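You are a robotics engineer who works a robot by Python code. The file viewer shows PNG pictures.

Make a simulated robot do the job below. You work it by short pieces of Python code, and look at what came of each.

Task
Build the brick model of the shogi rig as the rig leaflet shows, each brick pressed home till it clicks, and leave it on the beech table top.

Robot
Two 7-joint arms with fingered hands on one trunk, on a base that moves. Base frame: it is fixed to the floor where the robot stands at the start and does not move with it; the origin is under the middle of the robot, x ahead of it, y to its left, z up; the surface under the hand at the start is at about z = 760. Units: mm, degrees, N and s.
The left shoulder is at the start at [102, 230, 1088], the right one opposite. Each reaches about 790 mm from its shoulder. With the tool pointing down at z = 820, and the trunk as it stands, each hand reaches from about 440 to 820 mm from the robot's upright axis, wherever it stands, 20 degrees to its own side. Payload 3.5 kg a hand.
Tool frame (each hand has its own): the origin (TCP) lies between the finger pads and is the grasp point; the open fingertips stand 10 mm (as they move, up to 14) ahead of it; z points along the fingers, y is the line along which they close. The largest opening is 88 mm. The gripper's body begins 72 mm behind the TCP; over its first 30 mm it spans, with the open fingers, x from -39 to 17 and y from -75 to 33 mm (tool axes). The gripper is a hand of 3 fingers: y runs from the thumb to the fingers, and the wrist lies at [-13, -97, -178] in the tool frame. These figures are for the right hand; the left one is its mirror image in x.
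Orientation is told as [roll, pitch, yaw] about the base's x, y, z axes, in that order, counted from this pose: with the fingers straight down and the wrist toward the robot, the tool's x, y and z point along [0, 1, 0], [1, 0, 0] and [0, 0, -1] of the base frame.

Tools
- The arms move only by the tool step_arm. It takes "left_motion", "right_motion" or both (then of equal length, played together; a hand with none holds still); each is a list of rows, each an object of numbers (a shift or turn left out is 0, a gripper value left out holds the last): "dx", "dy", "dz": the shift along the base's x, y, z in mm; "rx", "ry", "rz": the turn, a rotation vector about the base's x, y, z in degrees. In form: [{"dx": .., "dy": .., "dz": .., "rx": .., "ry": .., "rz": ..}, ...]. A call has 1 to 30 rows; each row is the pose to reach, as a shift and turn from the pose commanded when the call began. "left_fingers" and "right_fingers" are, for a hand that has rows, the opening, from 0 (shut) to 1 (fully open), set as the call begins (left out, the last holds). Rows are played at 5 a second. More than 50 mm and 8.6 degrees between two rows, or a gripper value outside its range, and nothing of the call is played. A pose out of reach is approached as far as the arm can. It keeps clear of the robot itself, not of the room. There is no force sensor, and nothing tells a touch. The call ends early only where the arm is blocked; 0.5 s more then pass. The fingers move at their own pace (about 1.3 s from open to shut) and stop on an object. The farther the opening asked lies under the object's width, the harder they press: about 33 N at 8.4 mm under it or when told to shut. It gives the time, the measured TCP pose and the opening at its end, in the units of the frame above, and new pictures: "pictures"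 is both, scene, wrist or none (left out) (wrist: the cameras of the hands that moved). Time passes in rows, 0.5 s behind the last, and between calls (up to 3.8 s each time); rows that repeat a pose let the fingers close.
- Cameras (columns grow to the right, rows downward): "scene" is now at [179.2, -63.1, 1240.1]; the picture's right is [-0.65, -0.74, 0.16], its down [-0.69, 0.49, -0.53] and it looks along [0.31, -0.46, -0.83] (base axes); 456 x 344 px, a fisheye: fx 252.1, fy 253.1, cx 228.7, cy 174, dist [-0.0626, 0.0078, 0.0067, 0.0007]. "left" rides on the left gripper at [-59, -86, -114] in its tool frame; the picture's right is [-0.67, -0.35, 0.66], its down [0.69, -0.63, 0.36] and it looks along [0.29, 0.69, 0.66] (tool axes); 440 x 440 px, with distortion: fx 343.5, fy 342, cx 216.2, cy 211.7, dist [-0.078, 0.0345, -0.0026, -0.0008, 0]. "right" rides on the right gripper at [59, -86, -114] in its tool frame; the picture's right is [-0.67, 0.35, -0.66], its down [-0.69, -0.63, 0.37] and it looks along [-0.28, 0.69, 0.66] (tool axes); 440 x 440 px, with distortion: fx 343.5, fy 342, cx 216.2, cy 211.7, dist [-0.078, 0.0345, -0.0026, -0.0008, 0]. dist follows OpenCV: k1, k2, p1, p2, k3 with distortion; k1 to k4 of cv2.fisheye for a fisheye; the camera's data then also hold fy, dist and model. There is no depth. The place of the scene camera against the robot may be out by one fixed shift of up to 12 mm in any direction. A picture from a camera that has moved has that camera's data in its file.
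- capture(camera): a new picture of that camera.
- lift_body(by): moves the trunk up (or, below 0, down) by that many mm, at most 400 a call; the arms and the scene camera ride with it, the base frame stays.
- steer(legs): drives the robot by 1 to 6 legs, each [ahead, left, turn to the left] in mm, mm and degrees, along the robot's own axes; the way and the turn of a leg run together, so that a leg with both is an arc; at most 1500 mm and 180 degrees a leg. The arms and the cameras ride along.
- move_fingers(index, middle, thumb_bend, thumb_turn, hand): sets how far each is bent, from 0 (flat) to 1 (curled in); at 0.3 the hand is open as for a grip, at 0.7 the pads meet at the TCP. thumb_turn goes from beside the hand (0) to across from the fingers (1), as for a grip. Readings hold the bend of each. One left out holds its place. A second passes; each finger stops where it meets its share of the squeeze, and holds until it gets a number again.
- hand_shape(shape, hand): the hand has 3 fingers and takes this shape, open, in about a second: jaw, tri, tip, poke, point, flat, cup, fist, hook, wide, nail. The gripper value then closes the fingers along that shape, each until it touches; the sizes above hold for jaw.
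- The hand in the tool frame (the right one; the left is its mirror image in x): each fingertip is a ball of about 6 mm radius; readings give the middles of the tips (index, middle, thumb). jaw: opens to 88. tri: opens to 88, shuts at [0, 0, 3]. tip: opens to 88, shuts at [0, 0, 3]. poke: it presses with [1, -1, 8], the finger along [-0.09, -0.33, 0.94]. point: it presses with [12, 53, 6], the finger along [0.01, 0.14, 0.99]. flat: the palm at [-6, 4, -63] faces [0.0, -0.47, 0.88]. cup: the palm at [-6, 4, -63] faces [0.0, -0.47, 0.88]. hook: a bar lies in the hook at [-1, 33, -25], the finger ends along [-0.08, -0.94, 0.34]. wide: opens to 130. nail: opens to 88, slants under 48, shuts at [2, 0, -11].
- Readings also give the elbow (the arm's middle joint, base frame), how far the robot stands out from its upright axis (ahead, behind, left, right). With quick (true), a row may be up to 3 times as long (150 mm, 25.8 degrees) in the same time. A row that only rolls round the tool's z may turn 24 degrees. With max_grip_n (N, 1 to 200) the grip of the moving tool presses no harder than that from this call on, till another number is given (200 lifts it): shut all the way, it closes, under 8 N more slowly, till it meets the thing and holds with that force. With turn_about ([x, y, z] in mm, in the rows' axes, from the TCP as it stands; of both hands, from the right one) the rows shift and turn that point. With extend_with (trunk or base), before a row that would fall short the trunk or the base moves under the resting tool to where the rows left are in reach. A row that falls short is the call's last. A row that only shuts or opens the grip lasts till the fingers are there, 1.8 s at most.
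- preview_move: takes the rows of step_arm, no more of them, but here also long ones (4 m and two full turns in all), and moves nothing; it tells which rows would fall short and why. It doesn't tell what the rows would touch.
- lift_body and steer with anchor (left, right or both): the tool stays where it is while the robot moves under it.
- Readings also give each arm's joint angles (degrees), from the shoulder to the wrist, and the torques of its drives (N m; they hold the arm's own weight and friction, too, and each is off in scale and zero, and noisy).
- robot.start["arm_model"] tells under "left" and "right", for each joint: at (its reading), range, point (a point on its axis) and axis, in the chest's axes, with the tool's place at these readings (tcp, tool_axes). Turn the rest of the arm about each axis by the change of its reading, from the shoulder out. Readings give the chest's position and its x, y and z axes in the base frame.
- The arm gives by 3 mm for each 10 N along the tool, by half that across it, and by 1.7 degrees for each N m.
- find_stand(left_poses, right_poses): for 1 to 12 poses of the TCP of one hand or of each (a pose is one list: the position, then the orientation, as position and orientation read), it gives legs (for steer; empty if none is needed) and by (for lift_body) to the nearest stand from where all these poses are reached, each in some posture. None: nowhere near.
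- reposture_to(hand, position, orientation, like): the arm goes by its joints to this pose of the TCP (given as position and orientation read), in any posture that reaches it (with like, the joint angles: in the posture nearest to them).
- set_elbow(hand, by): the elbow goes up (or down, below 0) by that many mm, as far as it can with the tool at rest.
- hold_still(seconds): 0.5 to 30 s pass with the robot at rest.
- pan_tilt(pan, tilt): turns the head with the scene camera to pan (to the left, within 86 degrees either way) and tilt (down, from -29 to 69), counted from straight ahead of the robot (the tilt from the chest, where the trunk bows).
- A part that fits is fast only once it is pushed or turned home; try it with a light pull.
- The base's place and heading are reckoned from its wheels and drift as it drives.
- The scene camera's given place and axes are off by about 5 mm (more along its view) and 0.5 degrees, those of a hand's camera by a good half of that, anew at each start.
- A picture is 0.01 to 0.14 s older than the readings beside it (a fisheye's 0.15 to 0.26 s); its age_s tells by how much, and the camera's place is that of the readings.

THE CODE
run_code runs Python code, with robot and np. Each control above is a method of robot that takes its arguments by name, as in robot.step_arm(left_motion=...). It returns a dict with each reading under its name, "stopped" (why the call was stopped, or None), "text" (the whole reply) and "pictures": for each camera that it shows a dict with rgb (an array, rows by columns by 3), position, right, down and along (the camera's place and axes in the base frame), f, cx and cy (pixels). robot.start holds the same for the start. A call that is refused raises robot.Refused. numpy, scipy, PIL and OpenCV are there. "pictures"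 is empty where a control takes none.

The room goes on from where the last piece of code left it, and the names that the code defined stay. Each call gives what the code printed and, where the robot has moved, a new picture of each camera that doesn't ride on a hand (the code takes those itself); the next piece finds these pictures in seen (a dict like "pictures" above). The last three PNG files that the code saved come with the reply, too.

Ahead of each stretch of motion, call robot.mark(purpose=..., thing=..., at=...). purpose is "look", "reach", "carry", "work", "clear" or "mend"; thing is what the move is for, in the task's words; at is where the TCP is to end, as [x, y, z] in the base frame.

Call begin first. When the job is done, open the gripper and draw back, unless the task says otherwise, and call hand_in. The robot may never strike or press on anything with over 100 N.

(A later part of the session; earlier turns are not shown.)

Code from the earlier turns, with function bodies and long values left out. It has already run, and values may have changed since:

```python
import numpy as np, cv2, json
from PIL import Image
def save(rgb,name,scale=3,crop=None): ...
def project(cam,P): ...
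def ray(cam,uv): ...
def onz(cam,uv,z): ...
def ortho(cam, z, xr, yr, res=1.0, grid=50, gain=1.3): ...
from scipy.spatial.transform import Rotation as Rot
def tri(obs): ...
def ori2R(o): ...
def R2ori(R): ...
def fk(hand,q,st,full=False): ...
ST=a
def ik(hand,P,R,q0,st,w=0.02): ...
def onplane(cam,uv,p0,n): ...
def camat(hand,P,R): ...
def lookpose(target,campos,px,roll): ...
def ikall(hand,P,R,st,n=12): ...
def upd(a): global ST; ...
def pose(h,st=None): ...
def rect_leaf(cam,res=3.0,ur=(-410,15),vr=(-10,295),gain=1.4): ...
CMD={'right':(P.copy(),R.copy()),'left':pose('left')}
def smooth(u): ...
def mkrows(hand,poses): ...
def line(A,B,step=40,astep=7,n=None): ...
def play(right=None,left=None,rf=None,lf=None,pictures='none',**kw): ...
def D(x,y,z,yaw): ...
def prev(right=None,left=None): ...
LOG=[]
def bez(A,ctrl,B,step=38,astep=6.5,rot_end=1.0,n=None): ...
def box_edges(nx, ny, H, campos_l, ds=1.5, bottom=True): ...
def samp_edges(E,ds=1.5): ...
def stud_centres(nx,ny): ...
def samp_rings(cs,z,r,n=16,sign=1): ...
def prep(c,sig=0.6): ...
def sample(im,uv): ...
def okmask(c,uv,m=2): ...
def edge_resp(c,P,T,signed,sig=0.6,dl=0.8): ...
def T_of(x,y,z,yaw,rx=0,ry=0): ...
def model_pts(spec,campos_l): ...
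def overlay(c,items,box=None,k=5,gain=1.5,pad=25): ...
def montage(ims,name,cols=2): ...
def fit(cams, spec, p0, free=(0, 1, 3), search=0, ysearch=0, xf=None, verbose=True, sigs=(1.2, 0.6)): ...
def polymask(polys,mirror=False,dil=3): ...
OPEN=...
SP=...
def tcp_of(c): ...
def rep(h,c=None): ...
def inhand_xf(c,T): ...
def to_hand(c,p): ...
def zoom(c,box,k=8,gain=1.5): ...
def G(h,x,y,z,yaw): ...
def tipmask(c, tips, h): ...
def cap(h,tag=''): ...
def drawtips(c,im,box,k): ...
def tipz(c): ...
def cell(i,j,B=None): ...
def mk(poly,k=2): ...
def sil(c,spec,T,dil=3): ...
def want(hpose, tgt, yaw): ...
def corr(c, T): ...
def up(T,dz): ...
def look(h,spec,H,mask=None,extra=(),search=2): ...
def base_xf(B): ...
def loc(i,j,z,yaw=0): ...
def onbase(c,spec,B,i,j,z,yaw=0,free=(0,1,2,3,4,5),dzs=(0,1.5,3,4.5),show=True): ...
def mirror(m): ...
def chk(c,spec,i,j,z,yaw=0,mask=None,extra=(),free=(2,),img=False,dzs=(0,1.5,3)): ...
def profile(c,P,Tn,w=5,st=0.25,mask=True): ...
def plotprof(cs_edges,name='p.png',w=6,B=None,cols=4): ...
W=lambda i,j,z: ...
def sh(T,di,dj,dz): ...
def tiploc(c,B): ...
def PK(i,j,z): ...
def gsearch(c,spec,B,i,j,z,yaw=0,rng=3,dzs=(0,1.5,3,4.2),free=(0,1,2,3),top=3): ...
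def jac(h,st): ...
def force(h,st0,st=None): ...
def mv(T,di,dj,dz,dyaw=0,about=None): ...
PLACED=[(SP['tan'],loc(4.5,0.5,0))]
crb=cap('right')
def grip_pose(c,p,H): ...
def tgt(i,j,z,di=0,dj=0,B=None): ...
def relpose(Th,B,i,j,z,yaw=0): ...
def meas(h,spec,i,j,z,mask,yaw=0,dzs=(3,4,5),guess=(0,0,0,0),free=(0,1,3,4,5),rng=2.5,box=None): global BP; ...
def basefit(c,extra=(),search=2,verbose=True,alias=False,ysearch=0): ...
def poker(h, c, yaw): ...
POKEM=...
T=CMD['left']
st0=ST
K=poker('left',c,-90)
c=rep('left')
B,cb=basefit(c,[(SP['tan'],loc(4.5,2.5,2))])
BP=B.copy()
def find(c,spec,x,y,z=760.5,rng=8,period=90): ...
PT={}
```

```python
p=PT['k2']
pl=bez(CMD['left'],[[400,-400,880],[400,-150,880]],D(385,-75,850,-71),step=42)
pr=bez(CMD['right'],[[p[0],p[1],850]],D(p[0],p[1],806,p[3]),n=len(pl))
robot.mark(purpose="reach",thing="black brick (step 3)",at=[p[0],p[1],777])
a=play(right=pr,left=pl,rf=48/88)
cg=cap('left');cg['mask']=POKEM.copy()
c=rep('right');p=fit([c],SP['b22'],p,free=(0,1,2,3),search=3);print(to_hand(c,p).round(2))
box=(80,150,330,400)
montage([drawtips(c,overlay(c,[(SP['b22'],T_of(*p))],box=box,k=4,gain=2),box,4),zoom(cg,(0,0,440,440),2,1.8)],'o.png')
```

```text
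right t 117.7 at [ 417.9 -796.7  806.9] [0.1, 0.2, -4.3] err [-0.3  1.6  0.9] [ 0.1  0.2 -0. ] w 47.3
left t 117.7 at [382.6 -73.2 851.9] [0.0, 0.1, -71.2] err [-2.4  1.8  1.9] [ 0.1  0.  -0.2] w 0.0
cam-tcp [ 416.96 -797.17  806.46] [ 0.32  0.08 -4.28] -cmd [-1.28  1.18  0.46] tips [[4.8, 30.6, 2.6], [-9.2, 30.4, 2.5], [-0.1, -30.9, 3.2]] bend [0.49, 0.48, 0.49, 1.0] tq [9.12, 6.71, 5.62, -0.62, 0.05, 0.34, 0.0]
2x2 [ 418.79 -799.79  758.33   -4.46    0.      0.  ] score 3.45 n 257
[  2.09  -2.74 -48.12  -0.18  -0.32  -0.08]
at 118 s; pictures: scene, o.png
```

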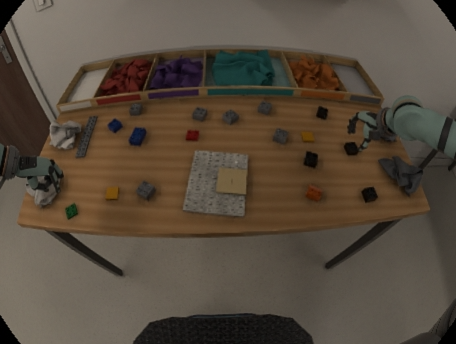

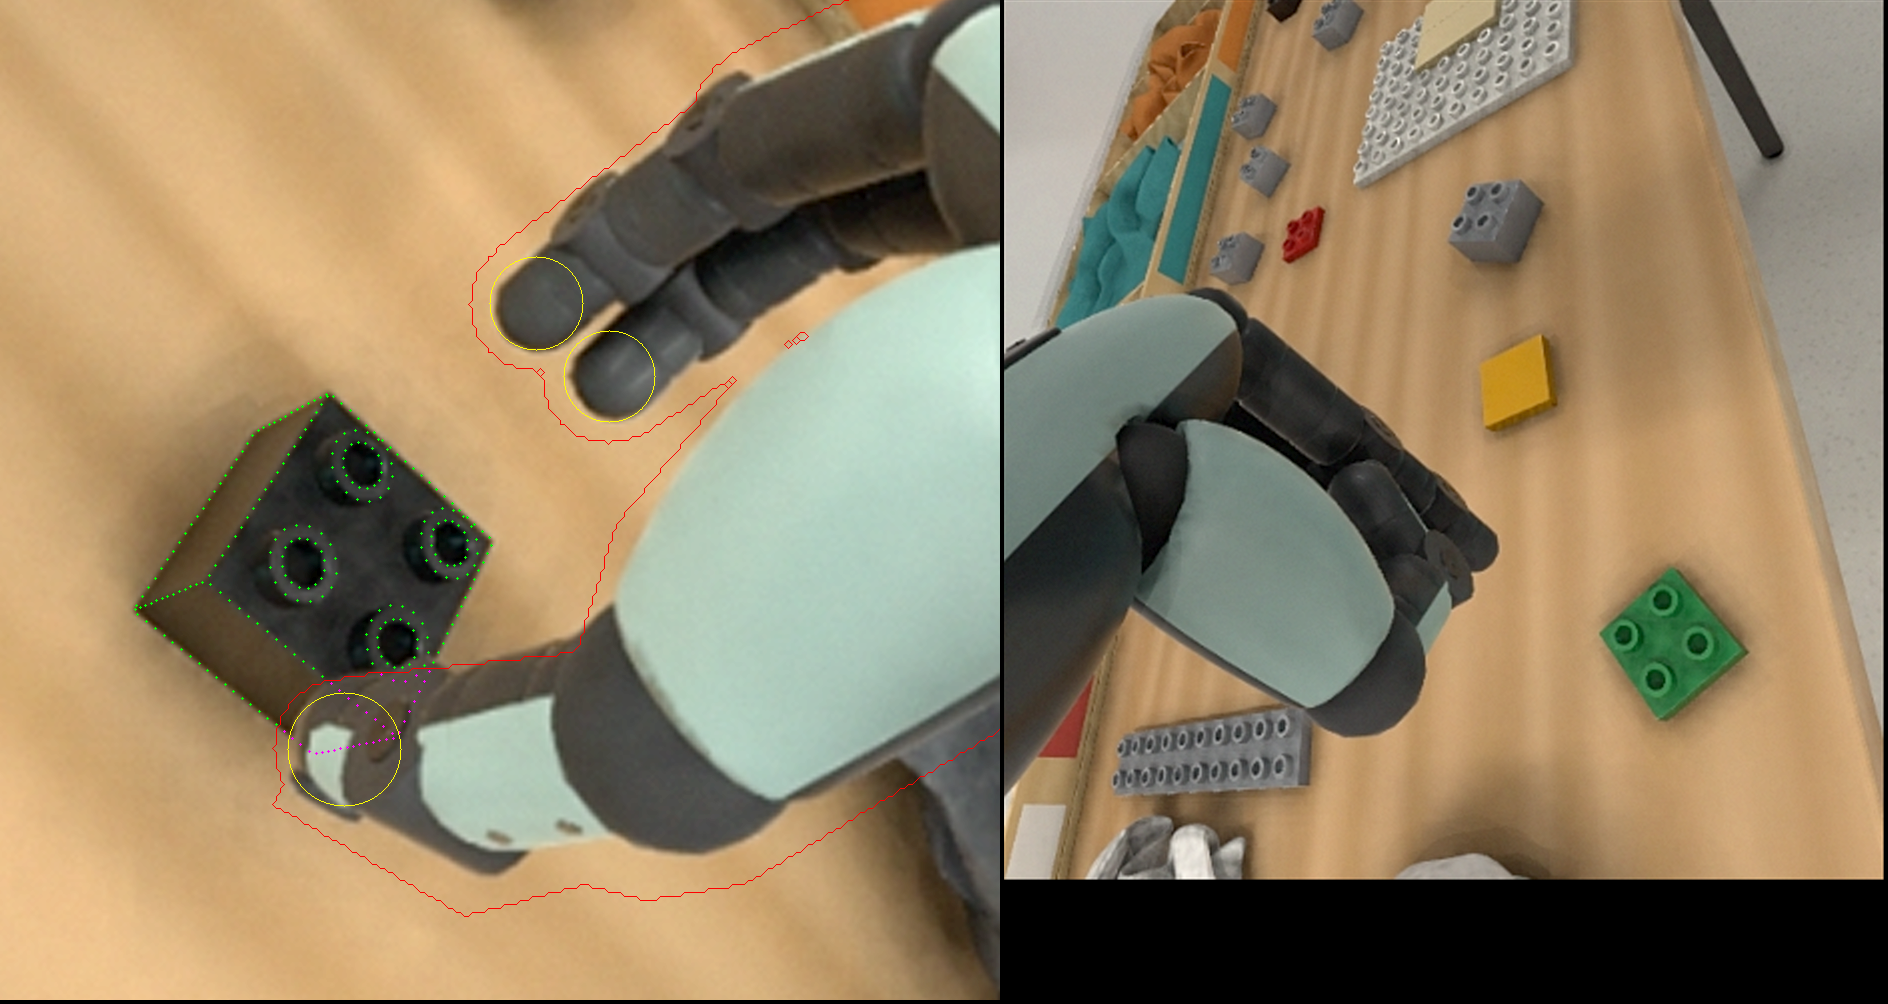

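```python
HJ={'right':[0,-1,-15.5,0,0,0],'left':[0,1,-15.5,0,0,0]}
T=grip_pose(c,p,HJ['right'])
a=play(right=[up(T,dz) for dz in (24,13,5,0)])
a=play(right=[T]*3,rf=0,max_grip_n=33)
c=rep('right');c['mask']=tipmask(c,c['tips'],'right')
h1=fit([c],SP['b22'],HJ['right'],free=(0,1,2,3),xf=inhand_xf,search=3);h2=fit([c],SP['b22'],h1,free=(0,1,2,3,4,5),xf=inhand_xf)
box=(130,190,310,370)
montage([drawtips(c,overlay(c,[(SP['b22'],inhand_xf(c,T_of(*h2)))],box=box,k=6,gain=2.4),box,6)],'o.png')
```

```text
right t 118.9 at [ 420.1 -800.4  774.1] [-0.5, -0.3, -4.3] err [-0.  -0.4  0.7] [-0.2 -0.2  0.1] w 47.3
right t 120.6 at [ 420.2 -800.5  774.3] [-0.5, -0.3, -4.3] err [ 0.1 -0.5  0.9] [-0.2 -0.2  0.1] w 22.8
cam-tcp [ 419.59 -800.39  773.2 ] [-0.31 -0.32 -4.35] -cmd [-0.55 -0.42 -0.17] tips [[5.8, 18.2, 3.3], [-9.1, 19.0, 3.0], [0.1, -19.7, 2.2]] bend [0.59, 0.58, 0.59, 1.0] tq [9.39, 6.66, 5.45, -0.25, 0.03, 0.3, 0.0]
2x2 [  2.19   0.28 -13.37   0.88   0.     0.  ] score 3.27 n 136
2x2 [  1.99   0.22 -13.86   0.64   0.36   1.14] score 3.34 n 135
at 121 s; pictures: scene, o.png
```

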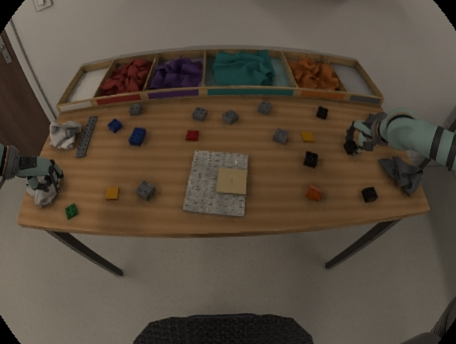

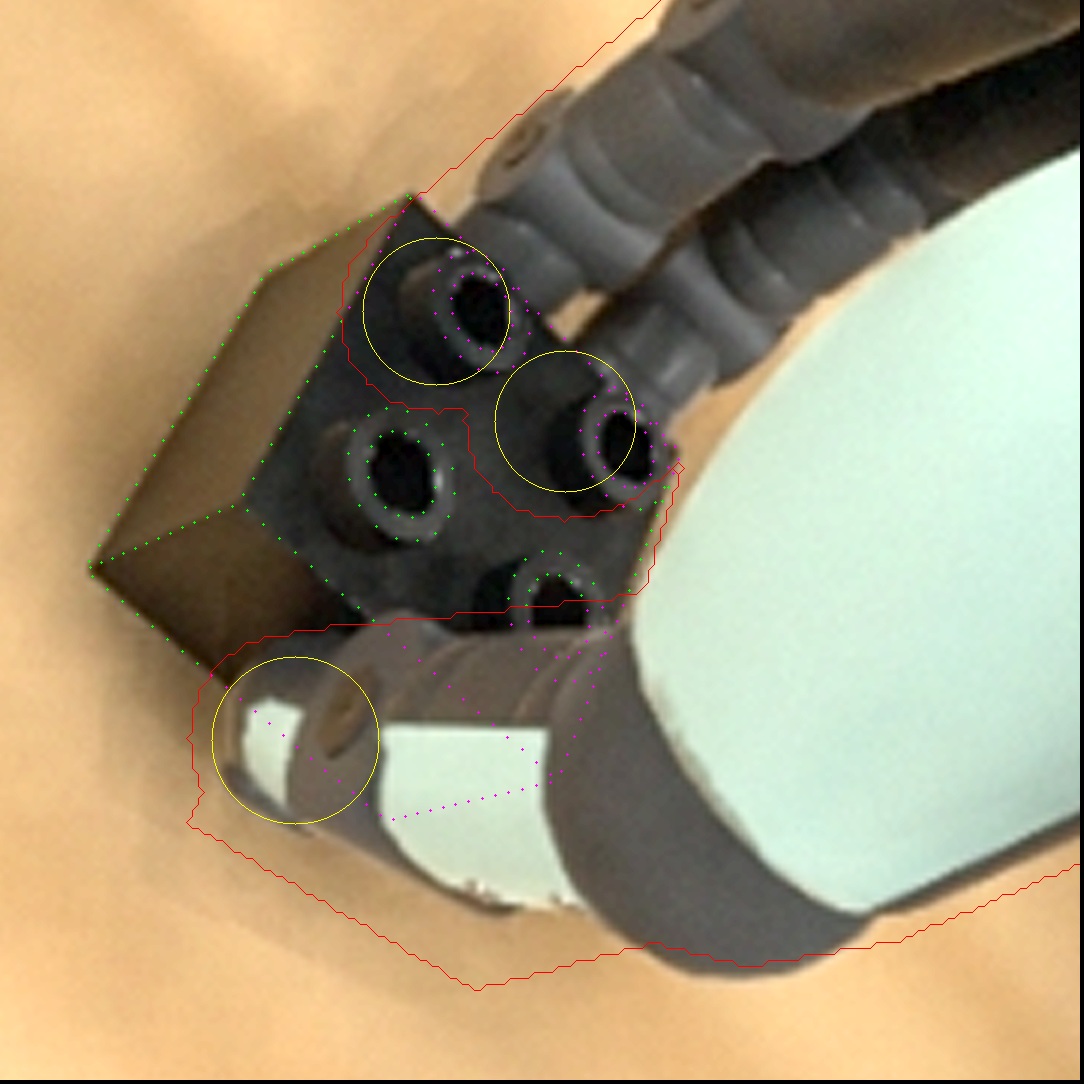

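```python
T=up(T,3.8)
a=play(right=[up(T,-3.8),T],rf=38/88)
a=play(right=[T]*3,rf=0,max_grip_n=33)
def thumbmask(c):
    h=c['hand'];m=np.zeros((440,440),np.uint8);P,R=tcp_of(c);t=project(c,P+c['tips']@R.T)[2]
    mir=(lambda p:(432.4-p[0],p[1])) if h=='right' else (lambda p:p);sg=-1 if h=='right' else 1
    I=lambda p:tuple(int(round(v)) for v in p);lc=lambda dx,dy:(t[0]+sg*dx,t[1]+dy)
    cv2.circle(m,I(t),17,1,-1)
    poly=[lc(0,-18),lc(-18,-23),lc(-55,-21),lc(-58,-40),lc(-72,-62),lc(-100,-88),mir((90,205)),mir((125,170)),mir((100,140)),mir((0,170)),mir((0,400)),mir((65,310)),lc(-100,34),lc(-75,44),lc(-55,36),lc(-30,36),lc(16,10)]
    cv2.fillPoly(m,[np.array([I(p) for p in poly],np.int32)],1);return m
c=rep('right');c['mask']=thumbmask(c)
h1=fit([c],SP['b22'],[1,0,-17,0],free=(0,1,2,3),xf=inhand_xf,search=3);h2=fit([c],SP['b22'],h1,free=(0,1,2,3,4,5),xf=inhand_xf)
im1=drawtips(c,overlay(c,[(SP['b22'],inhand_xf(c,T_of(*h2)))],box=box,k=4,gain=2.4),box,4)
I,J,Z=8.5,2.5,0
robot.mark(purpose="carry",thing="black brick (step 3)",at=list(tgt(I,J,Z)+[0,0,17]))
T2=corr(c,want(h1,tgt(I,J,Z+16),BP[3]))
a=play(right=bez(T,[T[0]+[0,0,70],T2[0]+[0,-20,50]],T2,step=38))
c=rep('right');c['mask']=thumbmask(c)
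h2=fit([c],SP['b22'],h1,free=(0,1,2,3,4,5),xf=inhand_xf,search=1.5);Th=inhand_xf(c,T_of(*h2))
c['mask']=c['mask']|tipmask(c,c['tips'],'right');B,cb=basefit(c,[(SP['b22'],Th)],search=4);print(relpose(Th,B,I,J,Z).round(2));c['mask']=thumbmask(c)
montage([im1,overlay(c,[(SP['b22'],Th)],box=box,k=4,gain=2.4),overlay(cb,[(SP['base'],T_of(*B))],box=(0,100,330,440),k=2.5,gain=1.6)],'o.png')
```

```text
right t 122.2 at [ 420.6 -800.2  778.8] [-0.5, -0.2, -4.4] err [ 0.5 -0.2  1.6] [-0.2 -0.1  0. ] w 38.3
right t 123.6 at [ 420.6 -800.1  778.6] [-0.5, -0.2, -4.4] err [ 0.5 -0.1  1.4] [-0.2 -0.1  0. ] w 22.5
cam-tcp [ 418.78 -800.04  777.12] [-0.41 -0.27 -4.25] -cmd [-1.36 -0.07 -0.04] tips [[6.2, 17.6, 3.4], [-9.6, 19.5, 2.3], [0.3, -19.3, 2.3]] bend [0.59, 0.59, 0.59, 1.0] tq [9.61, 6.59, 5.6, -0.23, 0.03, 0.3, -0.02]
2x2 [  1.74   0.58 -17.71   0.94   0.     0.  ] score 3.30 n 222
2x2 [  1.6    0.49 -17.63   0.79  -0.41   0.3 ] score 3.33 n 222
right t 127.4 at [ 450.2 -459.9  799.5] [-0.1, 0.4, -18.4] err [ 2.2  2.  -0.6] [-0.1  0.2  0.3] w 21.3
cam-tcp [ 449.78 -460.82  798.32] [ -0.1    0.26 -18.39] -cmd [ 1.81  1.09 -1.8 ] tips [[6.2, 17.6, 3.4], [-10.8, 18.6, 3.1], [0.3, -19.3, 2.3]] bend [0.59, 0.59, 0.6, 1.0] tq [13.4, 3.17, 5.74, 0.1, -0.13, -0.16, 0.05]
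2x2 [  1.83   0.38 -17.84   1.32  -0.14   0.52] score 3.31 n 222
base [ 392.37 -428.83  758.79  -17.36] 4.69
[ 2.1   2.92 15.28  0.29 -0.23  0.78]
at 127 s; pictures: scene, o.png
```

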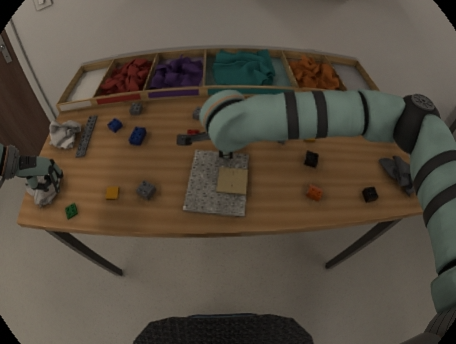

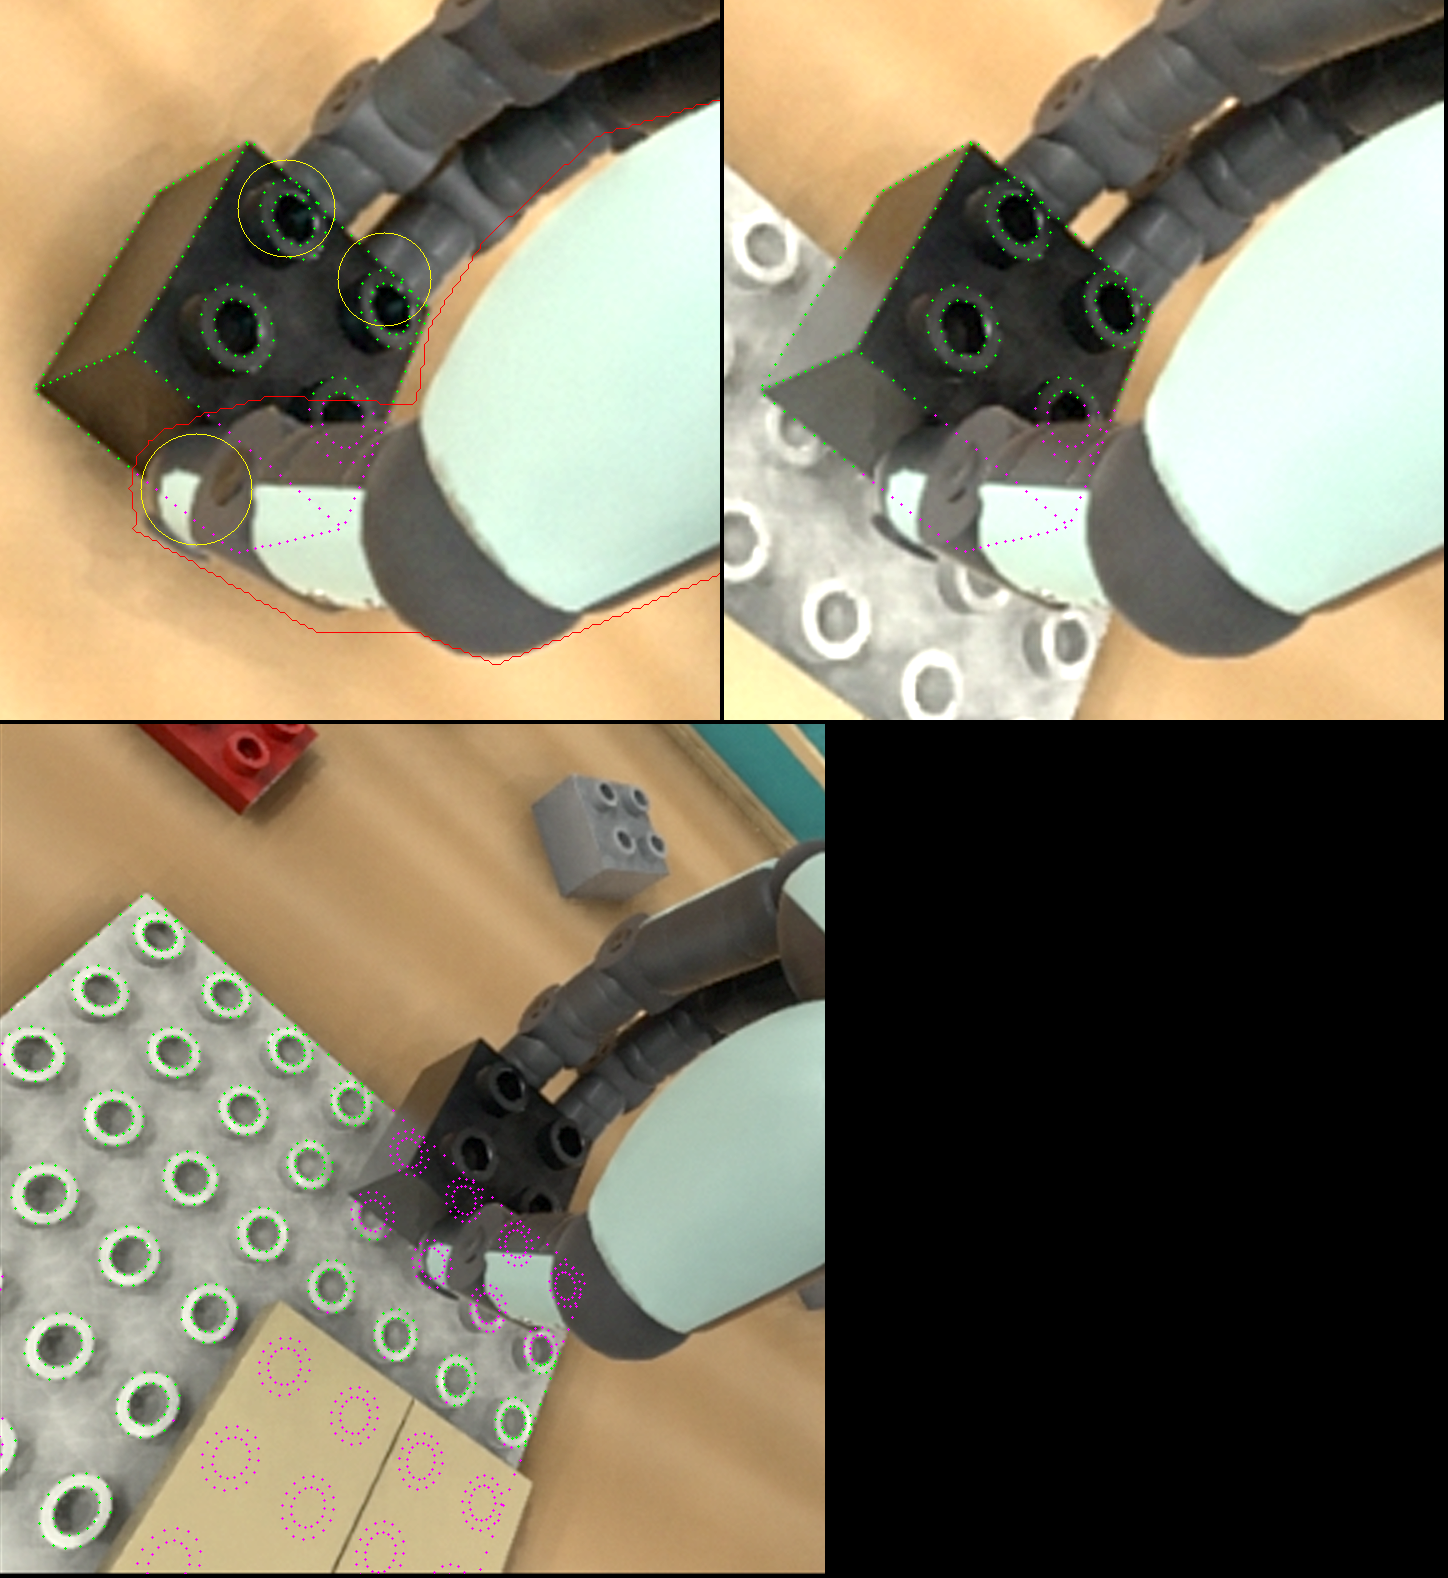

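```python
def held(h,spec,H,I,J,Z,yaw=0,free=(0,1,2,3,4,5),maskf=None,search=0,alias=False,verbose=True,bsearch=2):
    global BP
    c=cap(h);c['mask']=(maskf or thumbmask)(c);m0=c['mask']
    hh=fit([c],spec,H,free=free,xf=inhand_xf,search=search,verbose=False,sigs=(0.9,0.6));sc=fit.score;Th=inhand_xf(c,T_of(*hh))
    c['mask']=m0|tipmask(c,c['tips'],h);B,cb=basefit(c,[(spec,Th)],search=bsearch,alias=alias,verbose=verbose);c['mask']=m0;BP=B.copy()
    o=relpose(Th,B,I,J,Z,yaw);print('  in hand',hh.round(2),'%.2f'%sc,'| off',o.round(2));c['Th']=Th;c['B']=B
    return c,hh,o
def fixmove(h,c,o,z,level=True):
    # shift and turn the command so that the part comes to height z over its seat, centred
    T=CMD[h];Rb=T_of(*BP)[1];piv=c['Th'][0]+(T[0]-tcp_of(c)[0])
    rv=np.radians([-o[4],-o[5],0]) if level else np.zeros(3)
    Rc=Rb@Rot.from_euler('z',-o[3],degrees=True).as_matrix()@Rot.from_rotvec(rv).as_matrix()@Rb.T
    return piv+Rc@(T[0]-piv)+Rb@np.array([-o[0],-o[1],z-o[2]]),Rc@T[1]
BP=B.copy();c['Th']=Th;o=relpose(Th,B,I,J,Z)
T=fixmove('right',c,o,5.3,level=False)
a=play(right=[up(T,4),up(T,1),T])
c,h2,o=held('right',SP['b22'],h2,I,J,Z)
```

```text
right t 128.3 at [ 447.4 -462.4  790. ] [-0.2, 0.4, -18.7] err [ 2.3  1.7 -0.1] [-0.2  0.3  0.3] w 21.3
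base [ 391.66 -428.04  758.77  -17.28] 4.64
  in hand [  1.76   0.43 -17.78   1.29  -0.06   0.49] 3.23 | off [-0.76 -0.2   5.98 -0.21 -0.21  0.87]
at 128 s; pictures: scene
```

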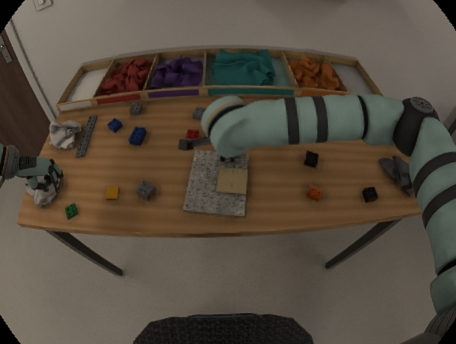

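```python
st0=ST;T=fixmove('right',c,o,0,level=False)
robot.mark(purpose="work",thing="black brick (step 3)",at=list(T[0]))
a=play(right=[up(T,5),up(T,3.8),up(T,2.5)])
c,h2,o=held('right',SP['b22'],h2,I,J,Z);print('F',force('right',st0))
if max(abs(o[0]),abs(o[1]))<0.8:
    for zs in((0,-3,-5),(-8,-10)):
        a=play(right=[up(T,z) for z in zs])
        c,h2,o=held('right',SP['b22'],h2,I,J,Z,search=1.5);print('F',force('right',st0),ST['right_grip_width'])
montage([overlay(c,[(SP['b22'],c['Th'])],box=box,k=4,gain=2.4),overlay(c,[(SP['b22'],base_xf(BP)(c,T_of(*loc(I,J,Z))))],box=box,k=4,gain=2.4)],'o.png')
```

```text
right t 129.1 at [ 444.9 -462.   786.5] [-0.1, 0.4, -18.8] err [-1.   2.1 -0.2] [-0.1  0.2  0. ] w 21.3
base [ 392.99 -428.75  760.21  -17.32] 4.54
  in hand [  1.72   0.52 -17.53   1.34   0.16   0.43] 3.18 | off [-1.05 -0.48  3.41 -0.16  0.08  0.72]
F [ 0.2  0.5 -1.8]
at 129 s; pictures: scene, o.png
```

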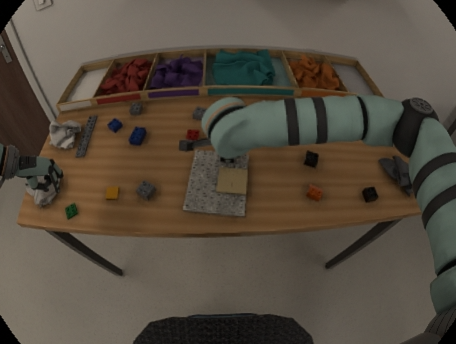

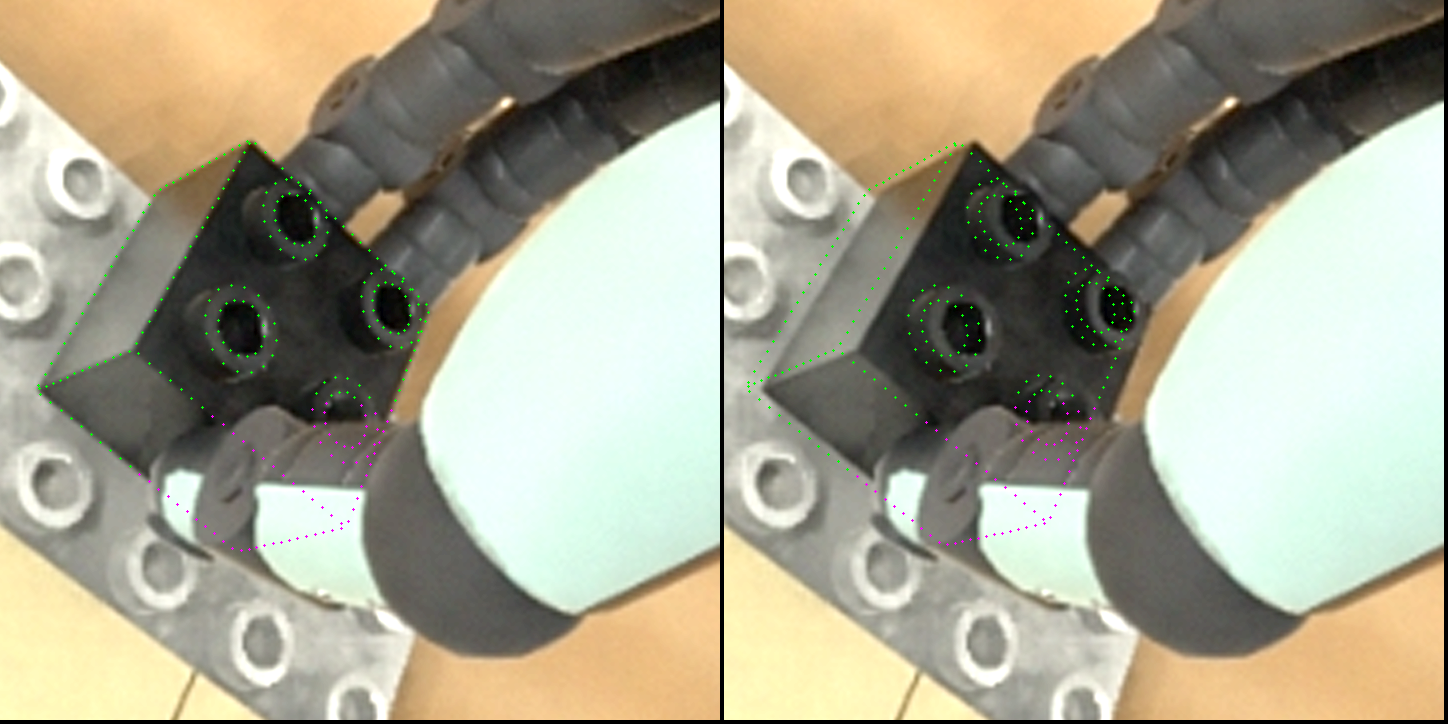

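```python
T=CMD['right']
a=play(right=[mv(T,1.3,0.5,1.0),mv(T,1.3,0.5,0)])
c,h2,o=held('right',SP['b22'],h2,I,J,Z);print('F',force('right',st0))
if max(abs(o[0]),abs(o[1]))<0.8:
    T=up(CMD['right'],-o[2])
    for zs in((1,-2,-4),(-7,-10)):
        a=play(right=[up(T,z) for z in zs])
        c,h2,o=held('right',SP['b22'],h2,I,J,Z,search=1.5);print('F',force('right',st0),ST['right_grip_width'])
montage([overlay(c,[(SP['b22'],c['Th'])],box=box,k=4,gain=2.4),overlay(c,[(SP['b22'],base_xf(BP)(c,T_of(*loc(I,J,Z))))],box=box,k=4,gain=2.4)],'o.png')
```

```text
right t 129.7 at [ 447.4 -463.6  787. ] [-0.1, 0.4, -18.8] err [0.1 0.4 0.3] [-0.1  0.2  0. ] w 21.3
base [ 391.88 -428.29  760.03  -17.44] 4.54
  in hand [  1.73   0.45 -17.69   1.33  -0.05   0.47] 3.13 | off [ 0.7  -0.4   2.61 -0.12 -0.09  0.82]
F [-0.1  0.   0.1]
right t 130.6 at [ 448.6 -463.7  782.6] [-0.1, 0.2, -18.9] err [1.3 0.3 2.6] [-0.1  0.  -0.1] w 21.5
base [ 392.62 -429.14  758.66  -17.3 ] 4.68
  in hand [  1.77   0.56 -17.02   1.49   0.55   0.71] 3.16 | off [ 0.56 -0.39 -0.54 -0.01  0.57  0.87]
F [-1.5  0.5 -6.7] 21.5
right t 131.2 at [ 448.7 -463.8  782.9] [0.1, 0.0, -18.9] err [1.4 0.2 8.9] [-0.  -0.2 -0.1] w 22.1
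base [ 392.92 -428.4   760.06  -17.37] 4.42
  in hand [  1.67   0.41 -16.35   1.39   0.1   -0.09] 2.91 | off [ 0.69 -0.41 -0.95 -0.12  0.11 -0.27]
F [  1.8   1.5 -18.6] 22.1
at 131 s; pictures: scene, o.png
```

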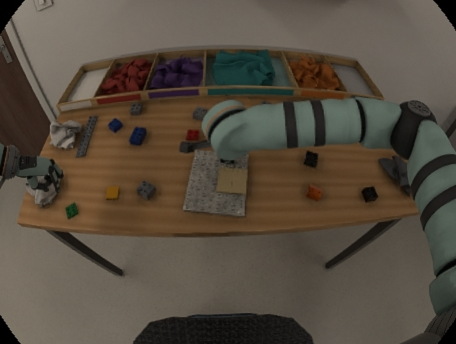

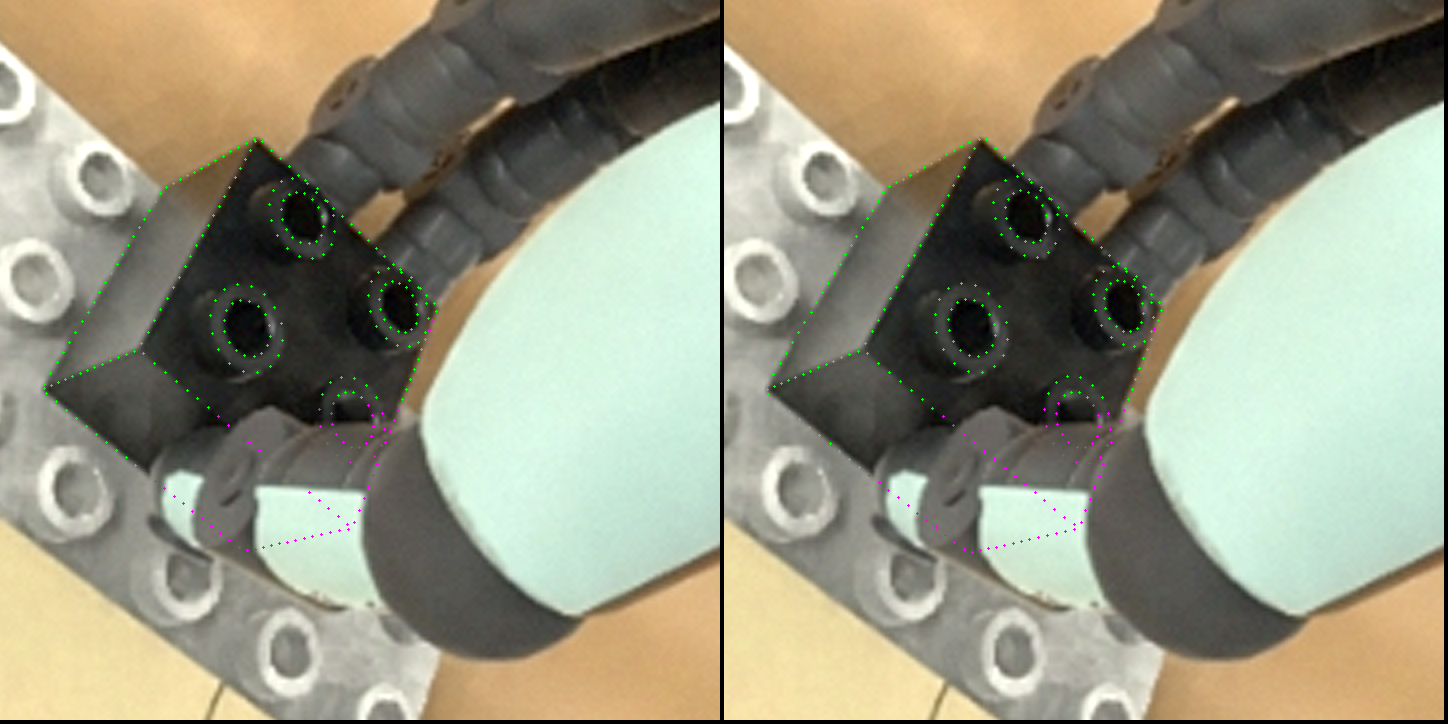

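```python
Tp=T
a=play(right=[up(T,z) for z in (-4,0,2,3.5)])
c,h2,o=held('right',SP['b22'],h2,I,J,Z,search=1.5);print('F',force('right',st0),ST['right_grip_width'])
cb=basefit(c,[(SP['b22'],c['Th'])])[1];B6=fit([cb],SP['base'],BP,free=(0,1,2,3,4,5));print(relpose(c['Th'],B6,I,J,Z).round(2))
```

```text
right t 132.2 at [ 448.1 -463.8  786.6] [-0.1, 0.3, -18.8] err [ 0.8  0.2 -0.9] [-0.1  0.1  0. ] w 21.5
base [ 392.42 -429.46  762.71  -17.18] 4.18
  in hand [  1.7    0.27 -17.71   1.26  -0.83   0.14] 3.00 | off [ 0.55 -0.54 -0.57 -0.41 -0.88  0.44]
F [0.4 0.5 0.6] 21.5
base [ 392.42 -429.44  762.71  -17.2 ] 4.19
base [ 3.9234e+02 -4.2933e+02  7.6333e+02 -1.7450e+01 -7.8000e-01  6.5000e-01] score 4.49 n 725
[ 0.72 -0.42 -1.01 -0.14  0.06  0.04]
at 132 s; pictures: scene
```

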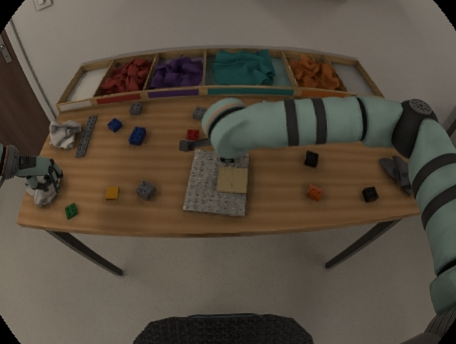

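```python
PLACED.append((SP['b22'],loc(I,J,Z)))
BIAS={'right':np.array([0.7,-0.4,-0.97,0,0,0])}
cK=[x for x in LOG if x['hand']=='left' and abs(x['tcp'][0][1]+574.6)<0.5][0]
PT['k1']=find(cK,SP['b22'],408,-660,rng=6)
robot.mark(purpose="clear",thing="black brick (step 3)",at=list(Tp[0]+[0,0,40]))
a=play(right=[up(Tp,1),up(Tp,-0.5)])
a=play(right=[up(Tp,-0.5),up(Tp,3),up(Tp,18),up(Tp,36)],rf=48/88)
c=cap('right');B,cb=basefit(c);BP=B.copy();c['B']=B;cT=c
for jj in(0.5,2.5): onbase(c,SP['tan'],B,4.5,jj,0,free=(2,),dzs=(0,))
onbase(c,SP['b22'],B,I,J,0,free=(2,),dzs=(0,))
t,Rb=T_of(*B);g=0.25
plotprof([(c,'A +i top',W(32-g,-60,6.4),W(32-g,-36,6.4)),(c,'B +i top',W(32-g,-28,6.4),W(32-g,-4,6.4)),(c,'B +j top',W(10,-g,6.4),W(28,-g,6.4)),(c,'B +j bottom',W(10,-g,0),W(28,-g,0)),(c,'AB gap',W(10,-32,6.4),W(28,-32,6.4)),(c,'A -j top',W(10,-64+g,6.4),W(28,-64+g,6.4))],cols=3,w=4)
Image.fromarray(zoom(c,(0,100,330,440),3,1.5)).save('o.png')
```

```text
2x2 [ 403.4 -660.6  760.5   58.8] 3.50
right t 132.9 at [ 447.7 -464.8  782.9] [-0.1, 0.3, -18.8] err [ 0.4 -0.8 -0.6] [-0.1  0.1  0. ] w 21.5
right t 134.9 at [ 446.4 -464.1  821.3] [-0.2, 0.4, -18.8] err [-0.9 -0.1  1.3] [-0.2  0.3  0. ] w 47.6
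base [ 390.67 -429.21  758.56  -17.74] 4.62
tan off nominal [di,dj,dz,yaw,rx,ry] [0.   0.   0.38 0.   0.   0.  ] score 3.06
tan off nominal [di,dj,dz,yaw,rx,ry] [ 0.    0.   -0.33  0.    0.    0.  ] score 3.35
2x2 off nominal [di,dj,dz,yaw,rx,ry] [ 0.    0.   -0.06  0.    0.    0.  ] score 3.52
at 135 s; pictures: scene, p.png, o.png
```

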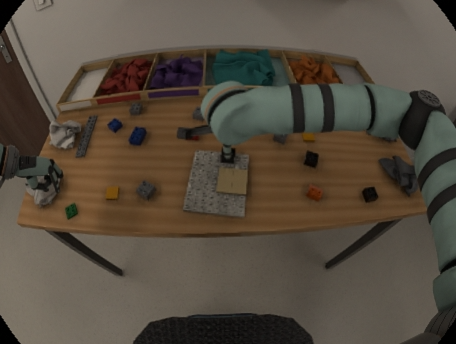

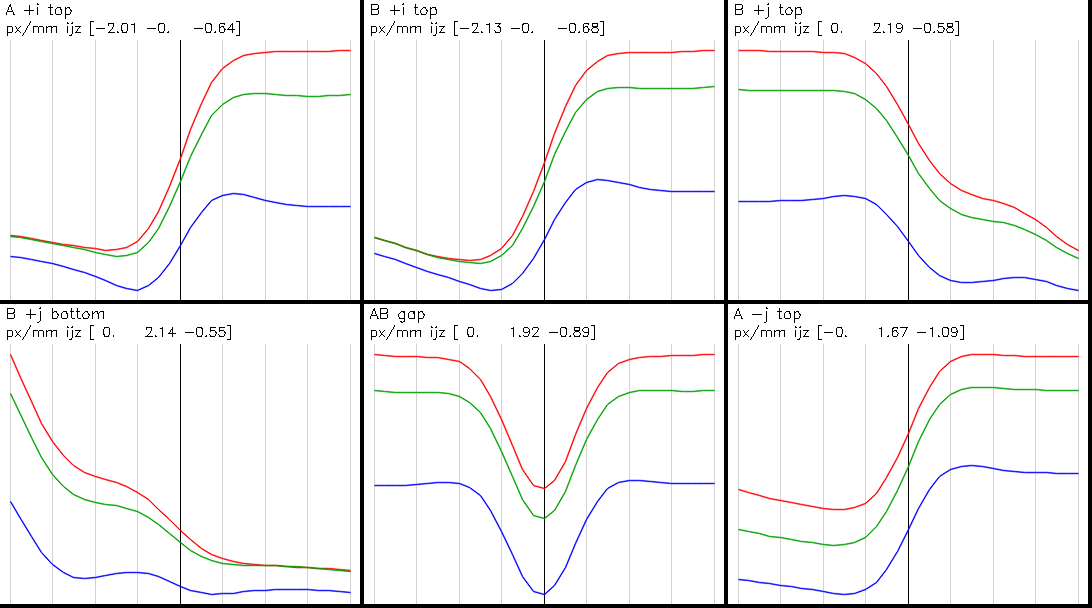

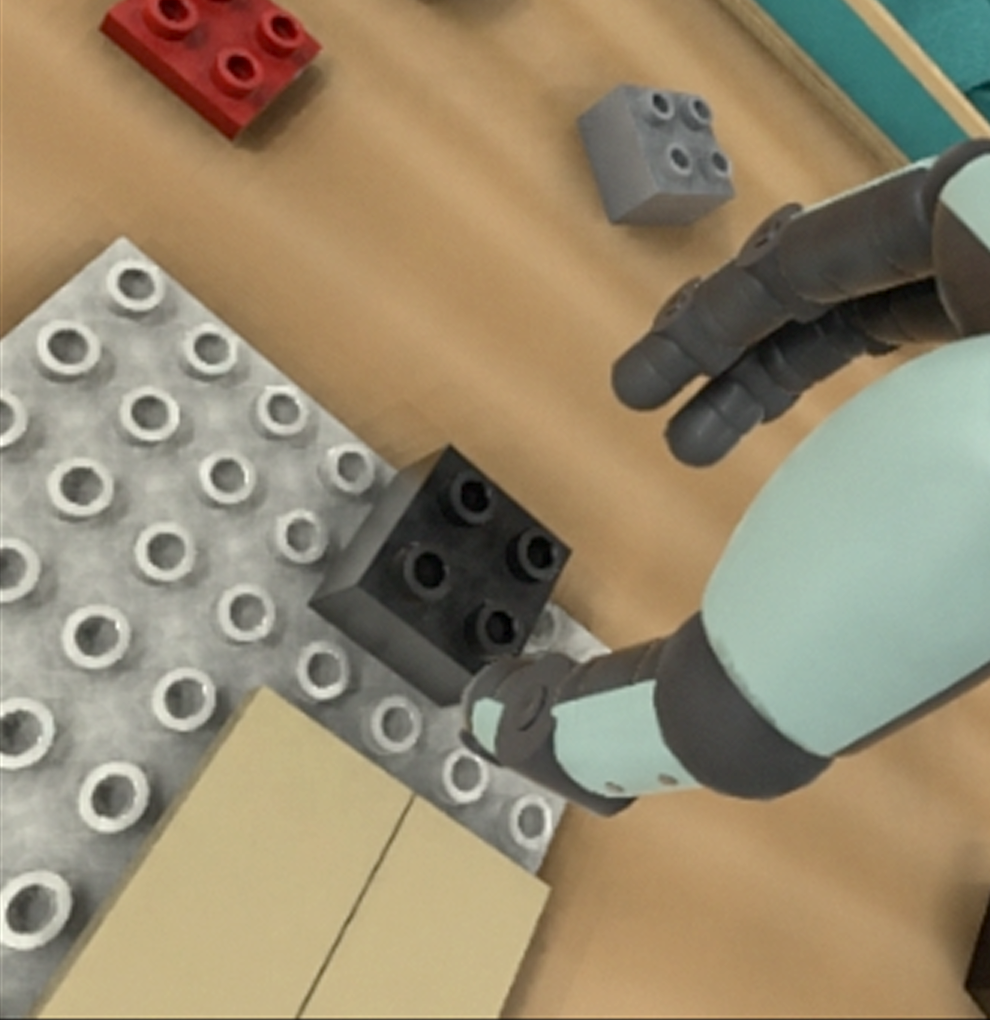

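```python
HJ={'right':[1.5,0.2,-17.9,0,0,0],'left':[-0.5,0.5,-16.8,0,0,0]}
def nearest(yaw,want_,period=90): return yaw-period*np.round((yaw-want_)/period)
def arc(h,B,zc,step=42,astep=7.5,first=None):
    A=CMD[h];c1=A[0].copy();c2=B[0].copy();c1[2]=max(zc,A[0][2]);c2[2]=max(zc,B[0][2])
    return bez(A,[c1,c2],B,step=step,astep=astep)
def approach(h,spec,p,name,toolyaw=0,period=90,zc=850,opening=48,hover=30,other=None,H=None):
    H=np.array(HJ[h] if H is None else H,float);p=p.copy();p[3]=nearest(p[3]-H[3],toolyaw,period)+H[3]
    T=want(H,[p[0],p[1],760],p[3]);robot.mark(purpose="reach",thing=name,at=list(T[0]))
    kw={h:arc(h,up(T,hover),zc),h[0]+'f':opening/88};kw.update(other or {})
    play(**kw)
    c=cap(h);p=fit([c],spec,p,free=(0,1,2,3),search=4,ysearch=4);print('  rel',to_hand(c,p).round(2))
    return c,p,fit.score
def grip(h,spec,c,p,H=None,force_=33):
    H=HJ[h] if H is None else H
    T=grip_pose(c,p,H);d=CMD[h][0][2]-T[0][2]
    play(**{h:[up(T,d*0.6),up(T,d*0.25),up(T,1.5),T]})
    play(**{h:[T]*2,h[0]+'f':0},max_grip_n=force_)
    c=cap(h);c['mask']=thumbmask(c);hh=fit([c],spec,H,free=(0,1,2,3),xf=inhand_xf,search=3)
    return c,hh
def carry(h,spec,hh,I,J,Z,name,yaw=0,zc=None,hover=13):
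    c=LOG[-1] if LOG[-1]['hand']==h else cap(h)
    T=want(hh,tgt(I,J,Z+hover),BP[3]+yaw);robot.mark(purpose="carry",thing=name,at=list(up(T,-hover)[0]))
    T=(T[0]+OFFS[h],T[1])
    play(**{h:arc(h,T,zc or max(T[0][2]+45,850),step=38,astep=6.5)})
    c,hh,o=held(h,spec,hh,I,J,Z,yaw,search=1.5,bsearch=4);return c,hh,o
OFFS={'right':np.array([-1,-1,0.]),'left':np.array([2.4,-0.3,0.])}
def show(c,spec,I,J,Z,yaw=0,name='o.png'):
    bx=(120,180,320,380)
    montage([overlay(c,[(spec,c['Th'])],box=bx,k=3.5,gain=2),overlay(c,[(spec,base_xf(c['B'])(c,T_of(*loc(I,J,Z,yaw))))],box=(0,60,440,440),k=2,gain=1.5)],name)
c,p,sc=approach('right',SP['b22'],PT['k1'],"black brick (step 3)",toolyaw=-15)
assert sc>2.5
c,hh=grip('right',SP['b22'],c,p)
I,J,Z=0.5,2.5,0
c,hh,o=carry('right',SP['b22'],hh,I,J,Z,"black brick (step 3)");print(ST['right_joint angles'])
show(c,SP['b22'],I,J,Z)
```

```text
right t 136.9 at [ 403.6 -660.4  808. ] [0.1, 0.2, -31.2] err [ 1.6 -0.5  0.1] [ 0.2  0.1 -0. ] w 47.5
2x2 [ 404.33 -662.86  759.24  -31.1     0.      0.  ] score 3.67 n 266
  rel [ 4.190e+00 -1.210e+00 -4.846e+01 -1.000e-02 -1.000e-01 -7.000e-02]
right t 138.0 at [ 404.  -661.8  776.4] [0.1, 0.2, -31.1] err [ 0.4  0.6 -0.9] [0.3 0.1 0.1] w 47.5
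right t 139.5 at [ 404.  -662.   776.5] [0.1, 0.2, -31.1] err [ 0.4  0.4 -0.8] [0.3 0.1 0.1] w 23.6
2x2 [  0.9    0.06 -17.76  -0.9    0.     0.  ] score 3.14 n 216
right t 142.0 at [ 325.8 -427.1  795.6] [0.1, 0.0, -16.8] err [ 2.8 -1.3 -0.1] [ 0.1 -0.   0. ] w 20.4
base [ 391.63 -429.08  760.64  -17.65] 4.22
  in hand [ 2.700e-01  2.500e-01 -1.812e+01 -3.400e-01 -0.000e+00  1.000e-02] 3.17 | off [-1.16 -1.4  10.91  0.56  0.23 -0.12]
[97.5, 34.0, -91.6, 123.2, 83.5, -115.1, 160.4]
at 142 s; pictures: scene, o.png
```

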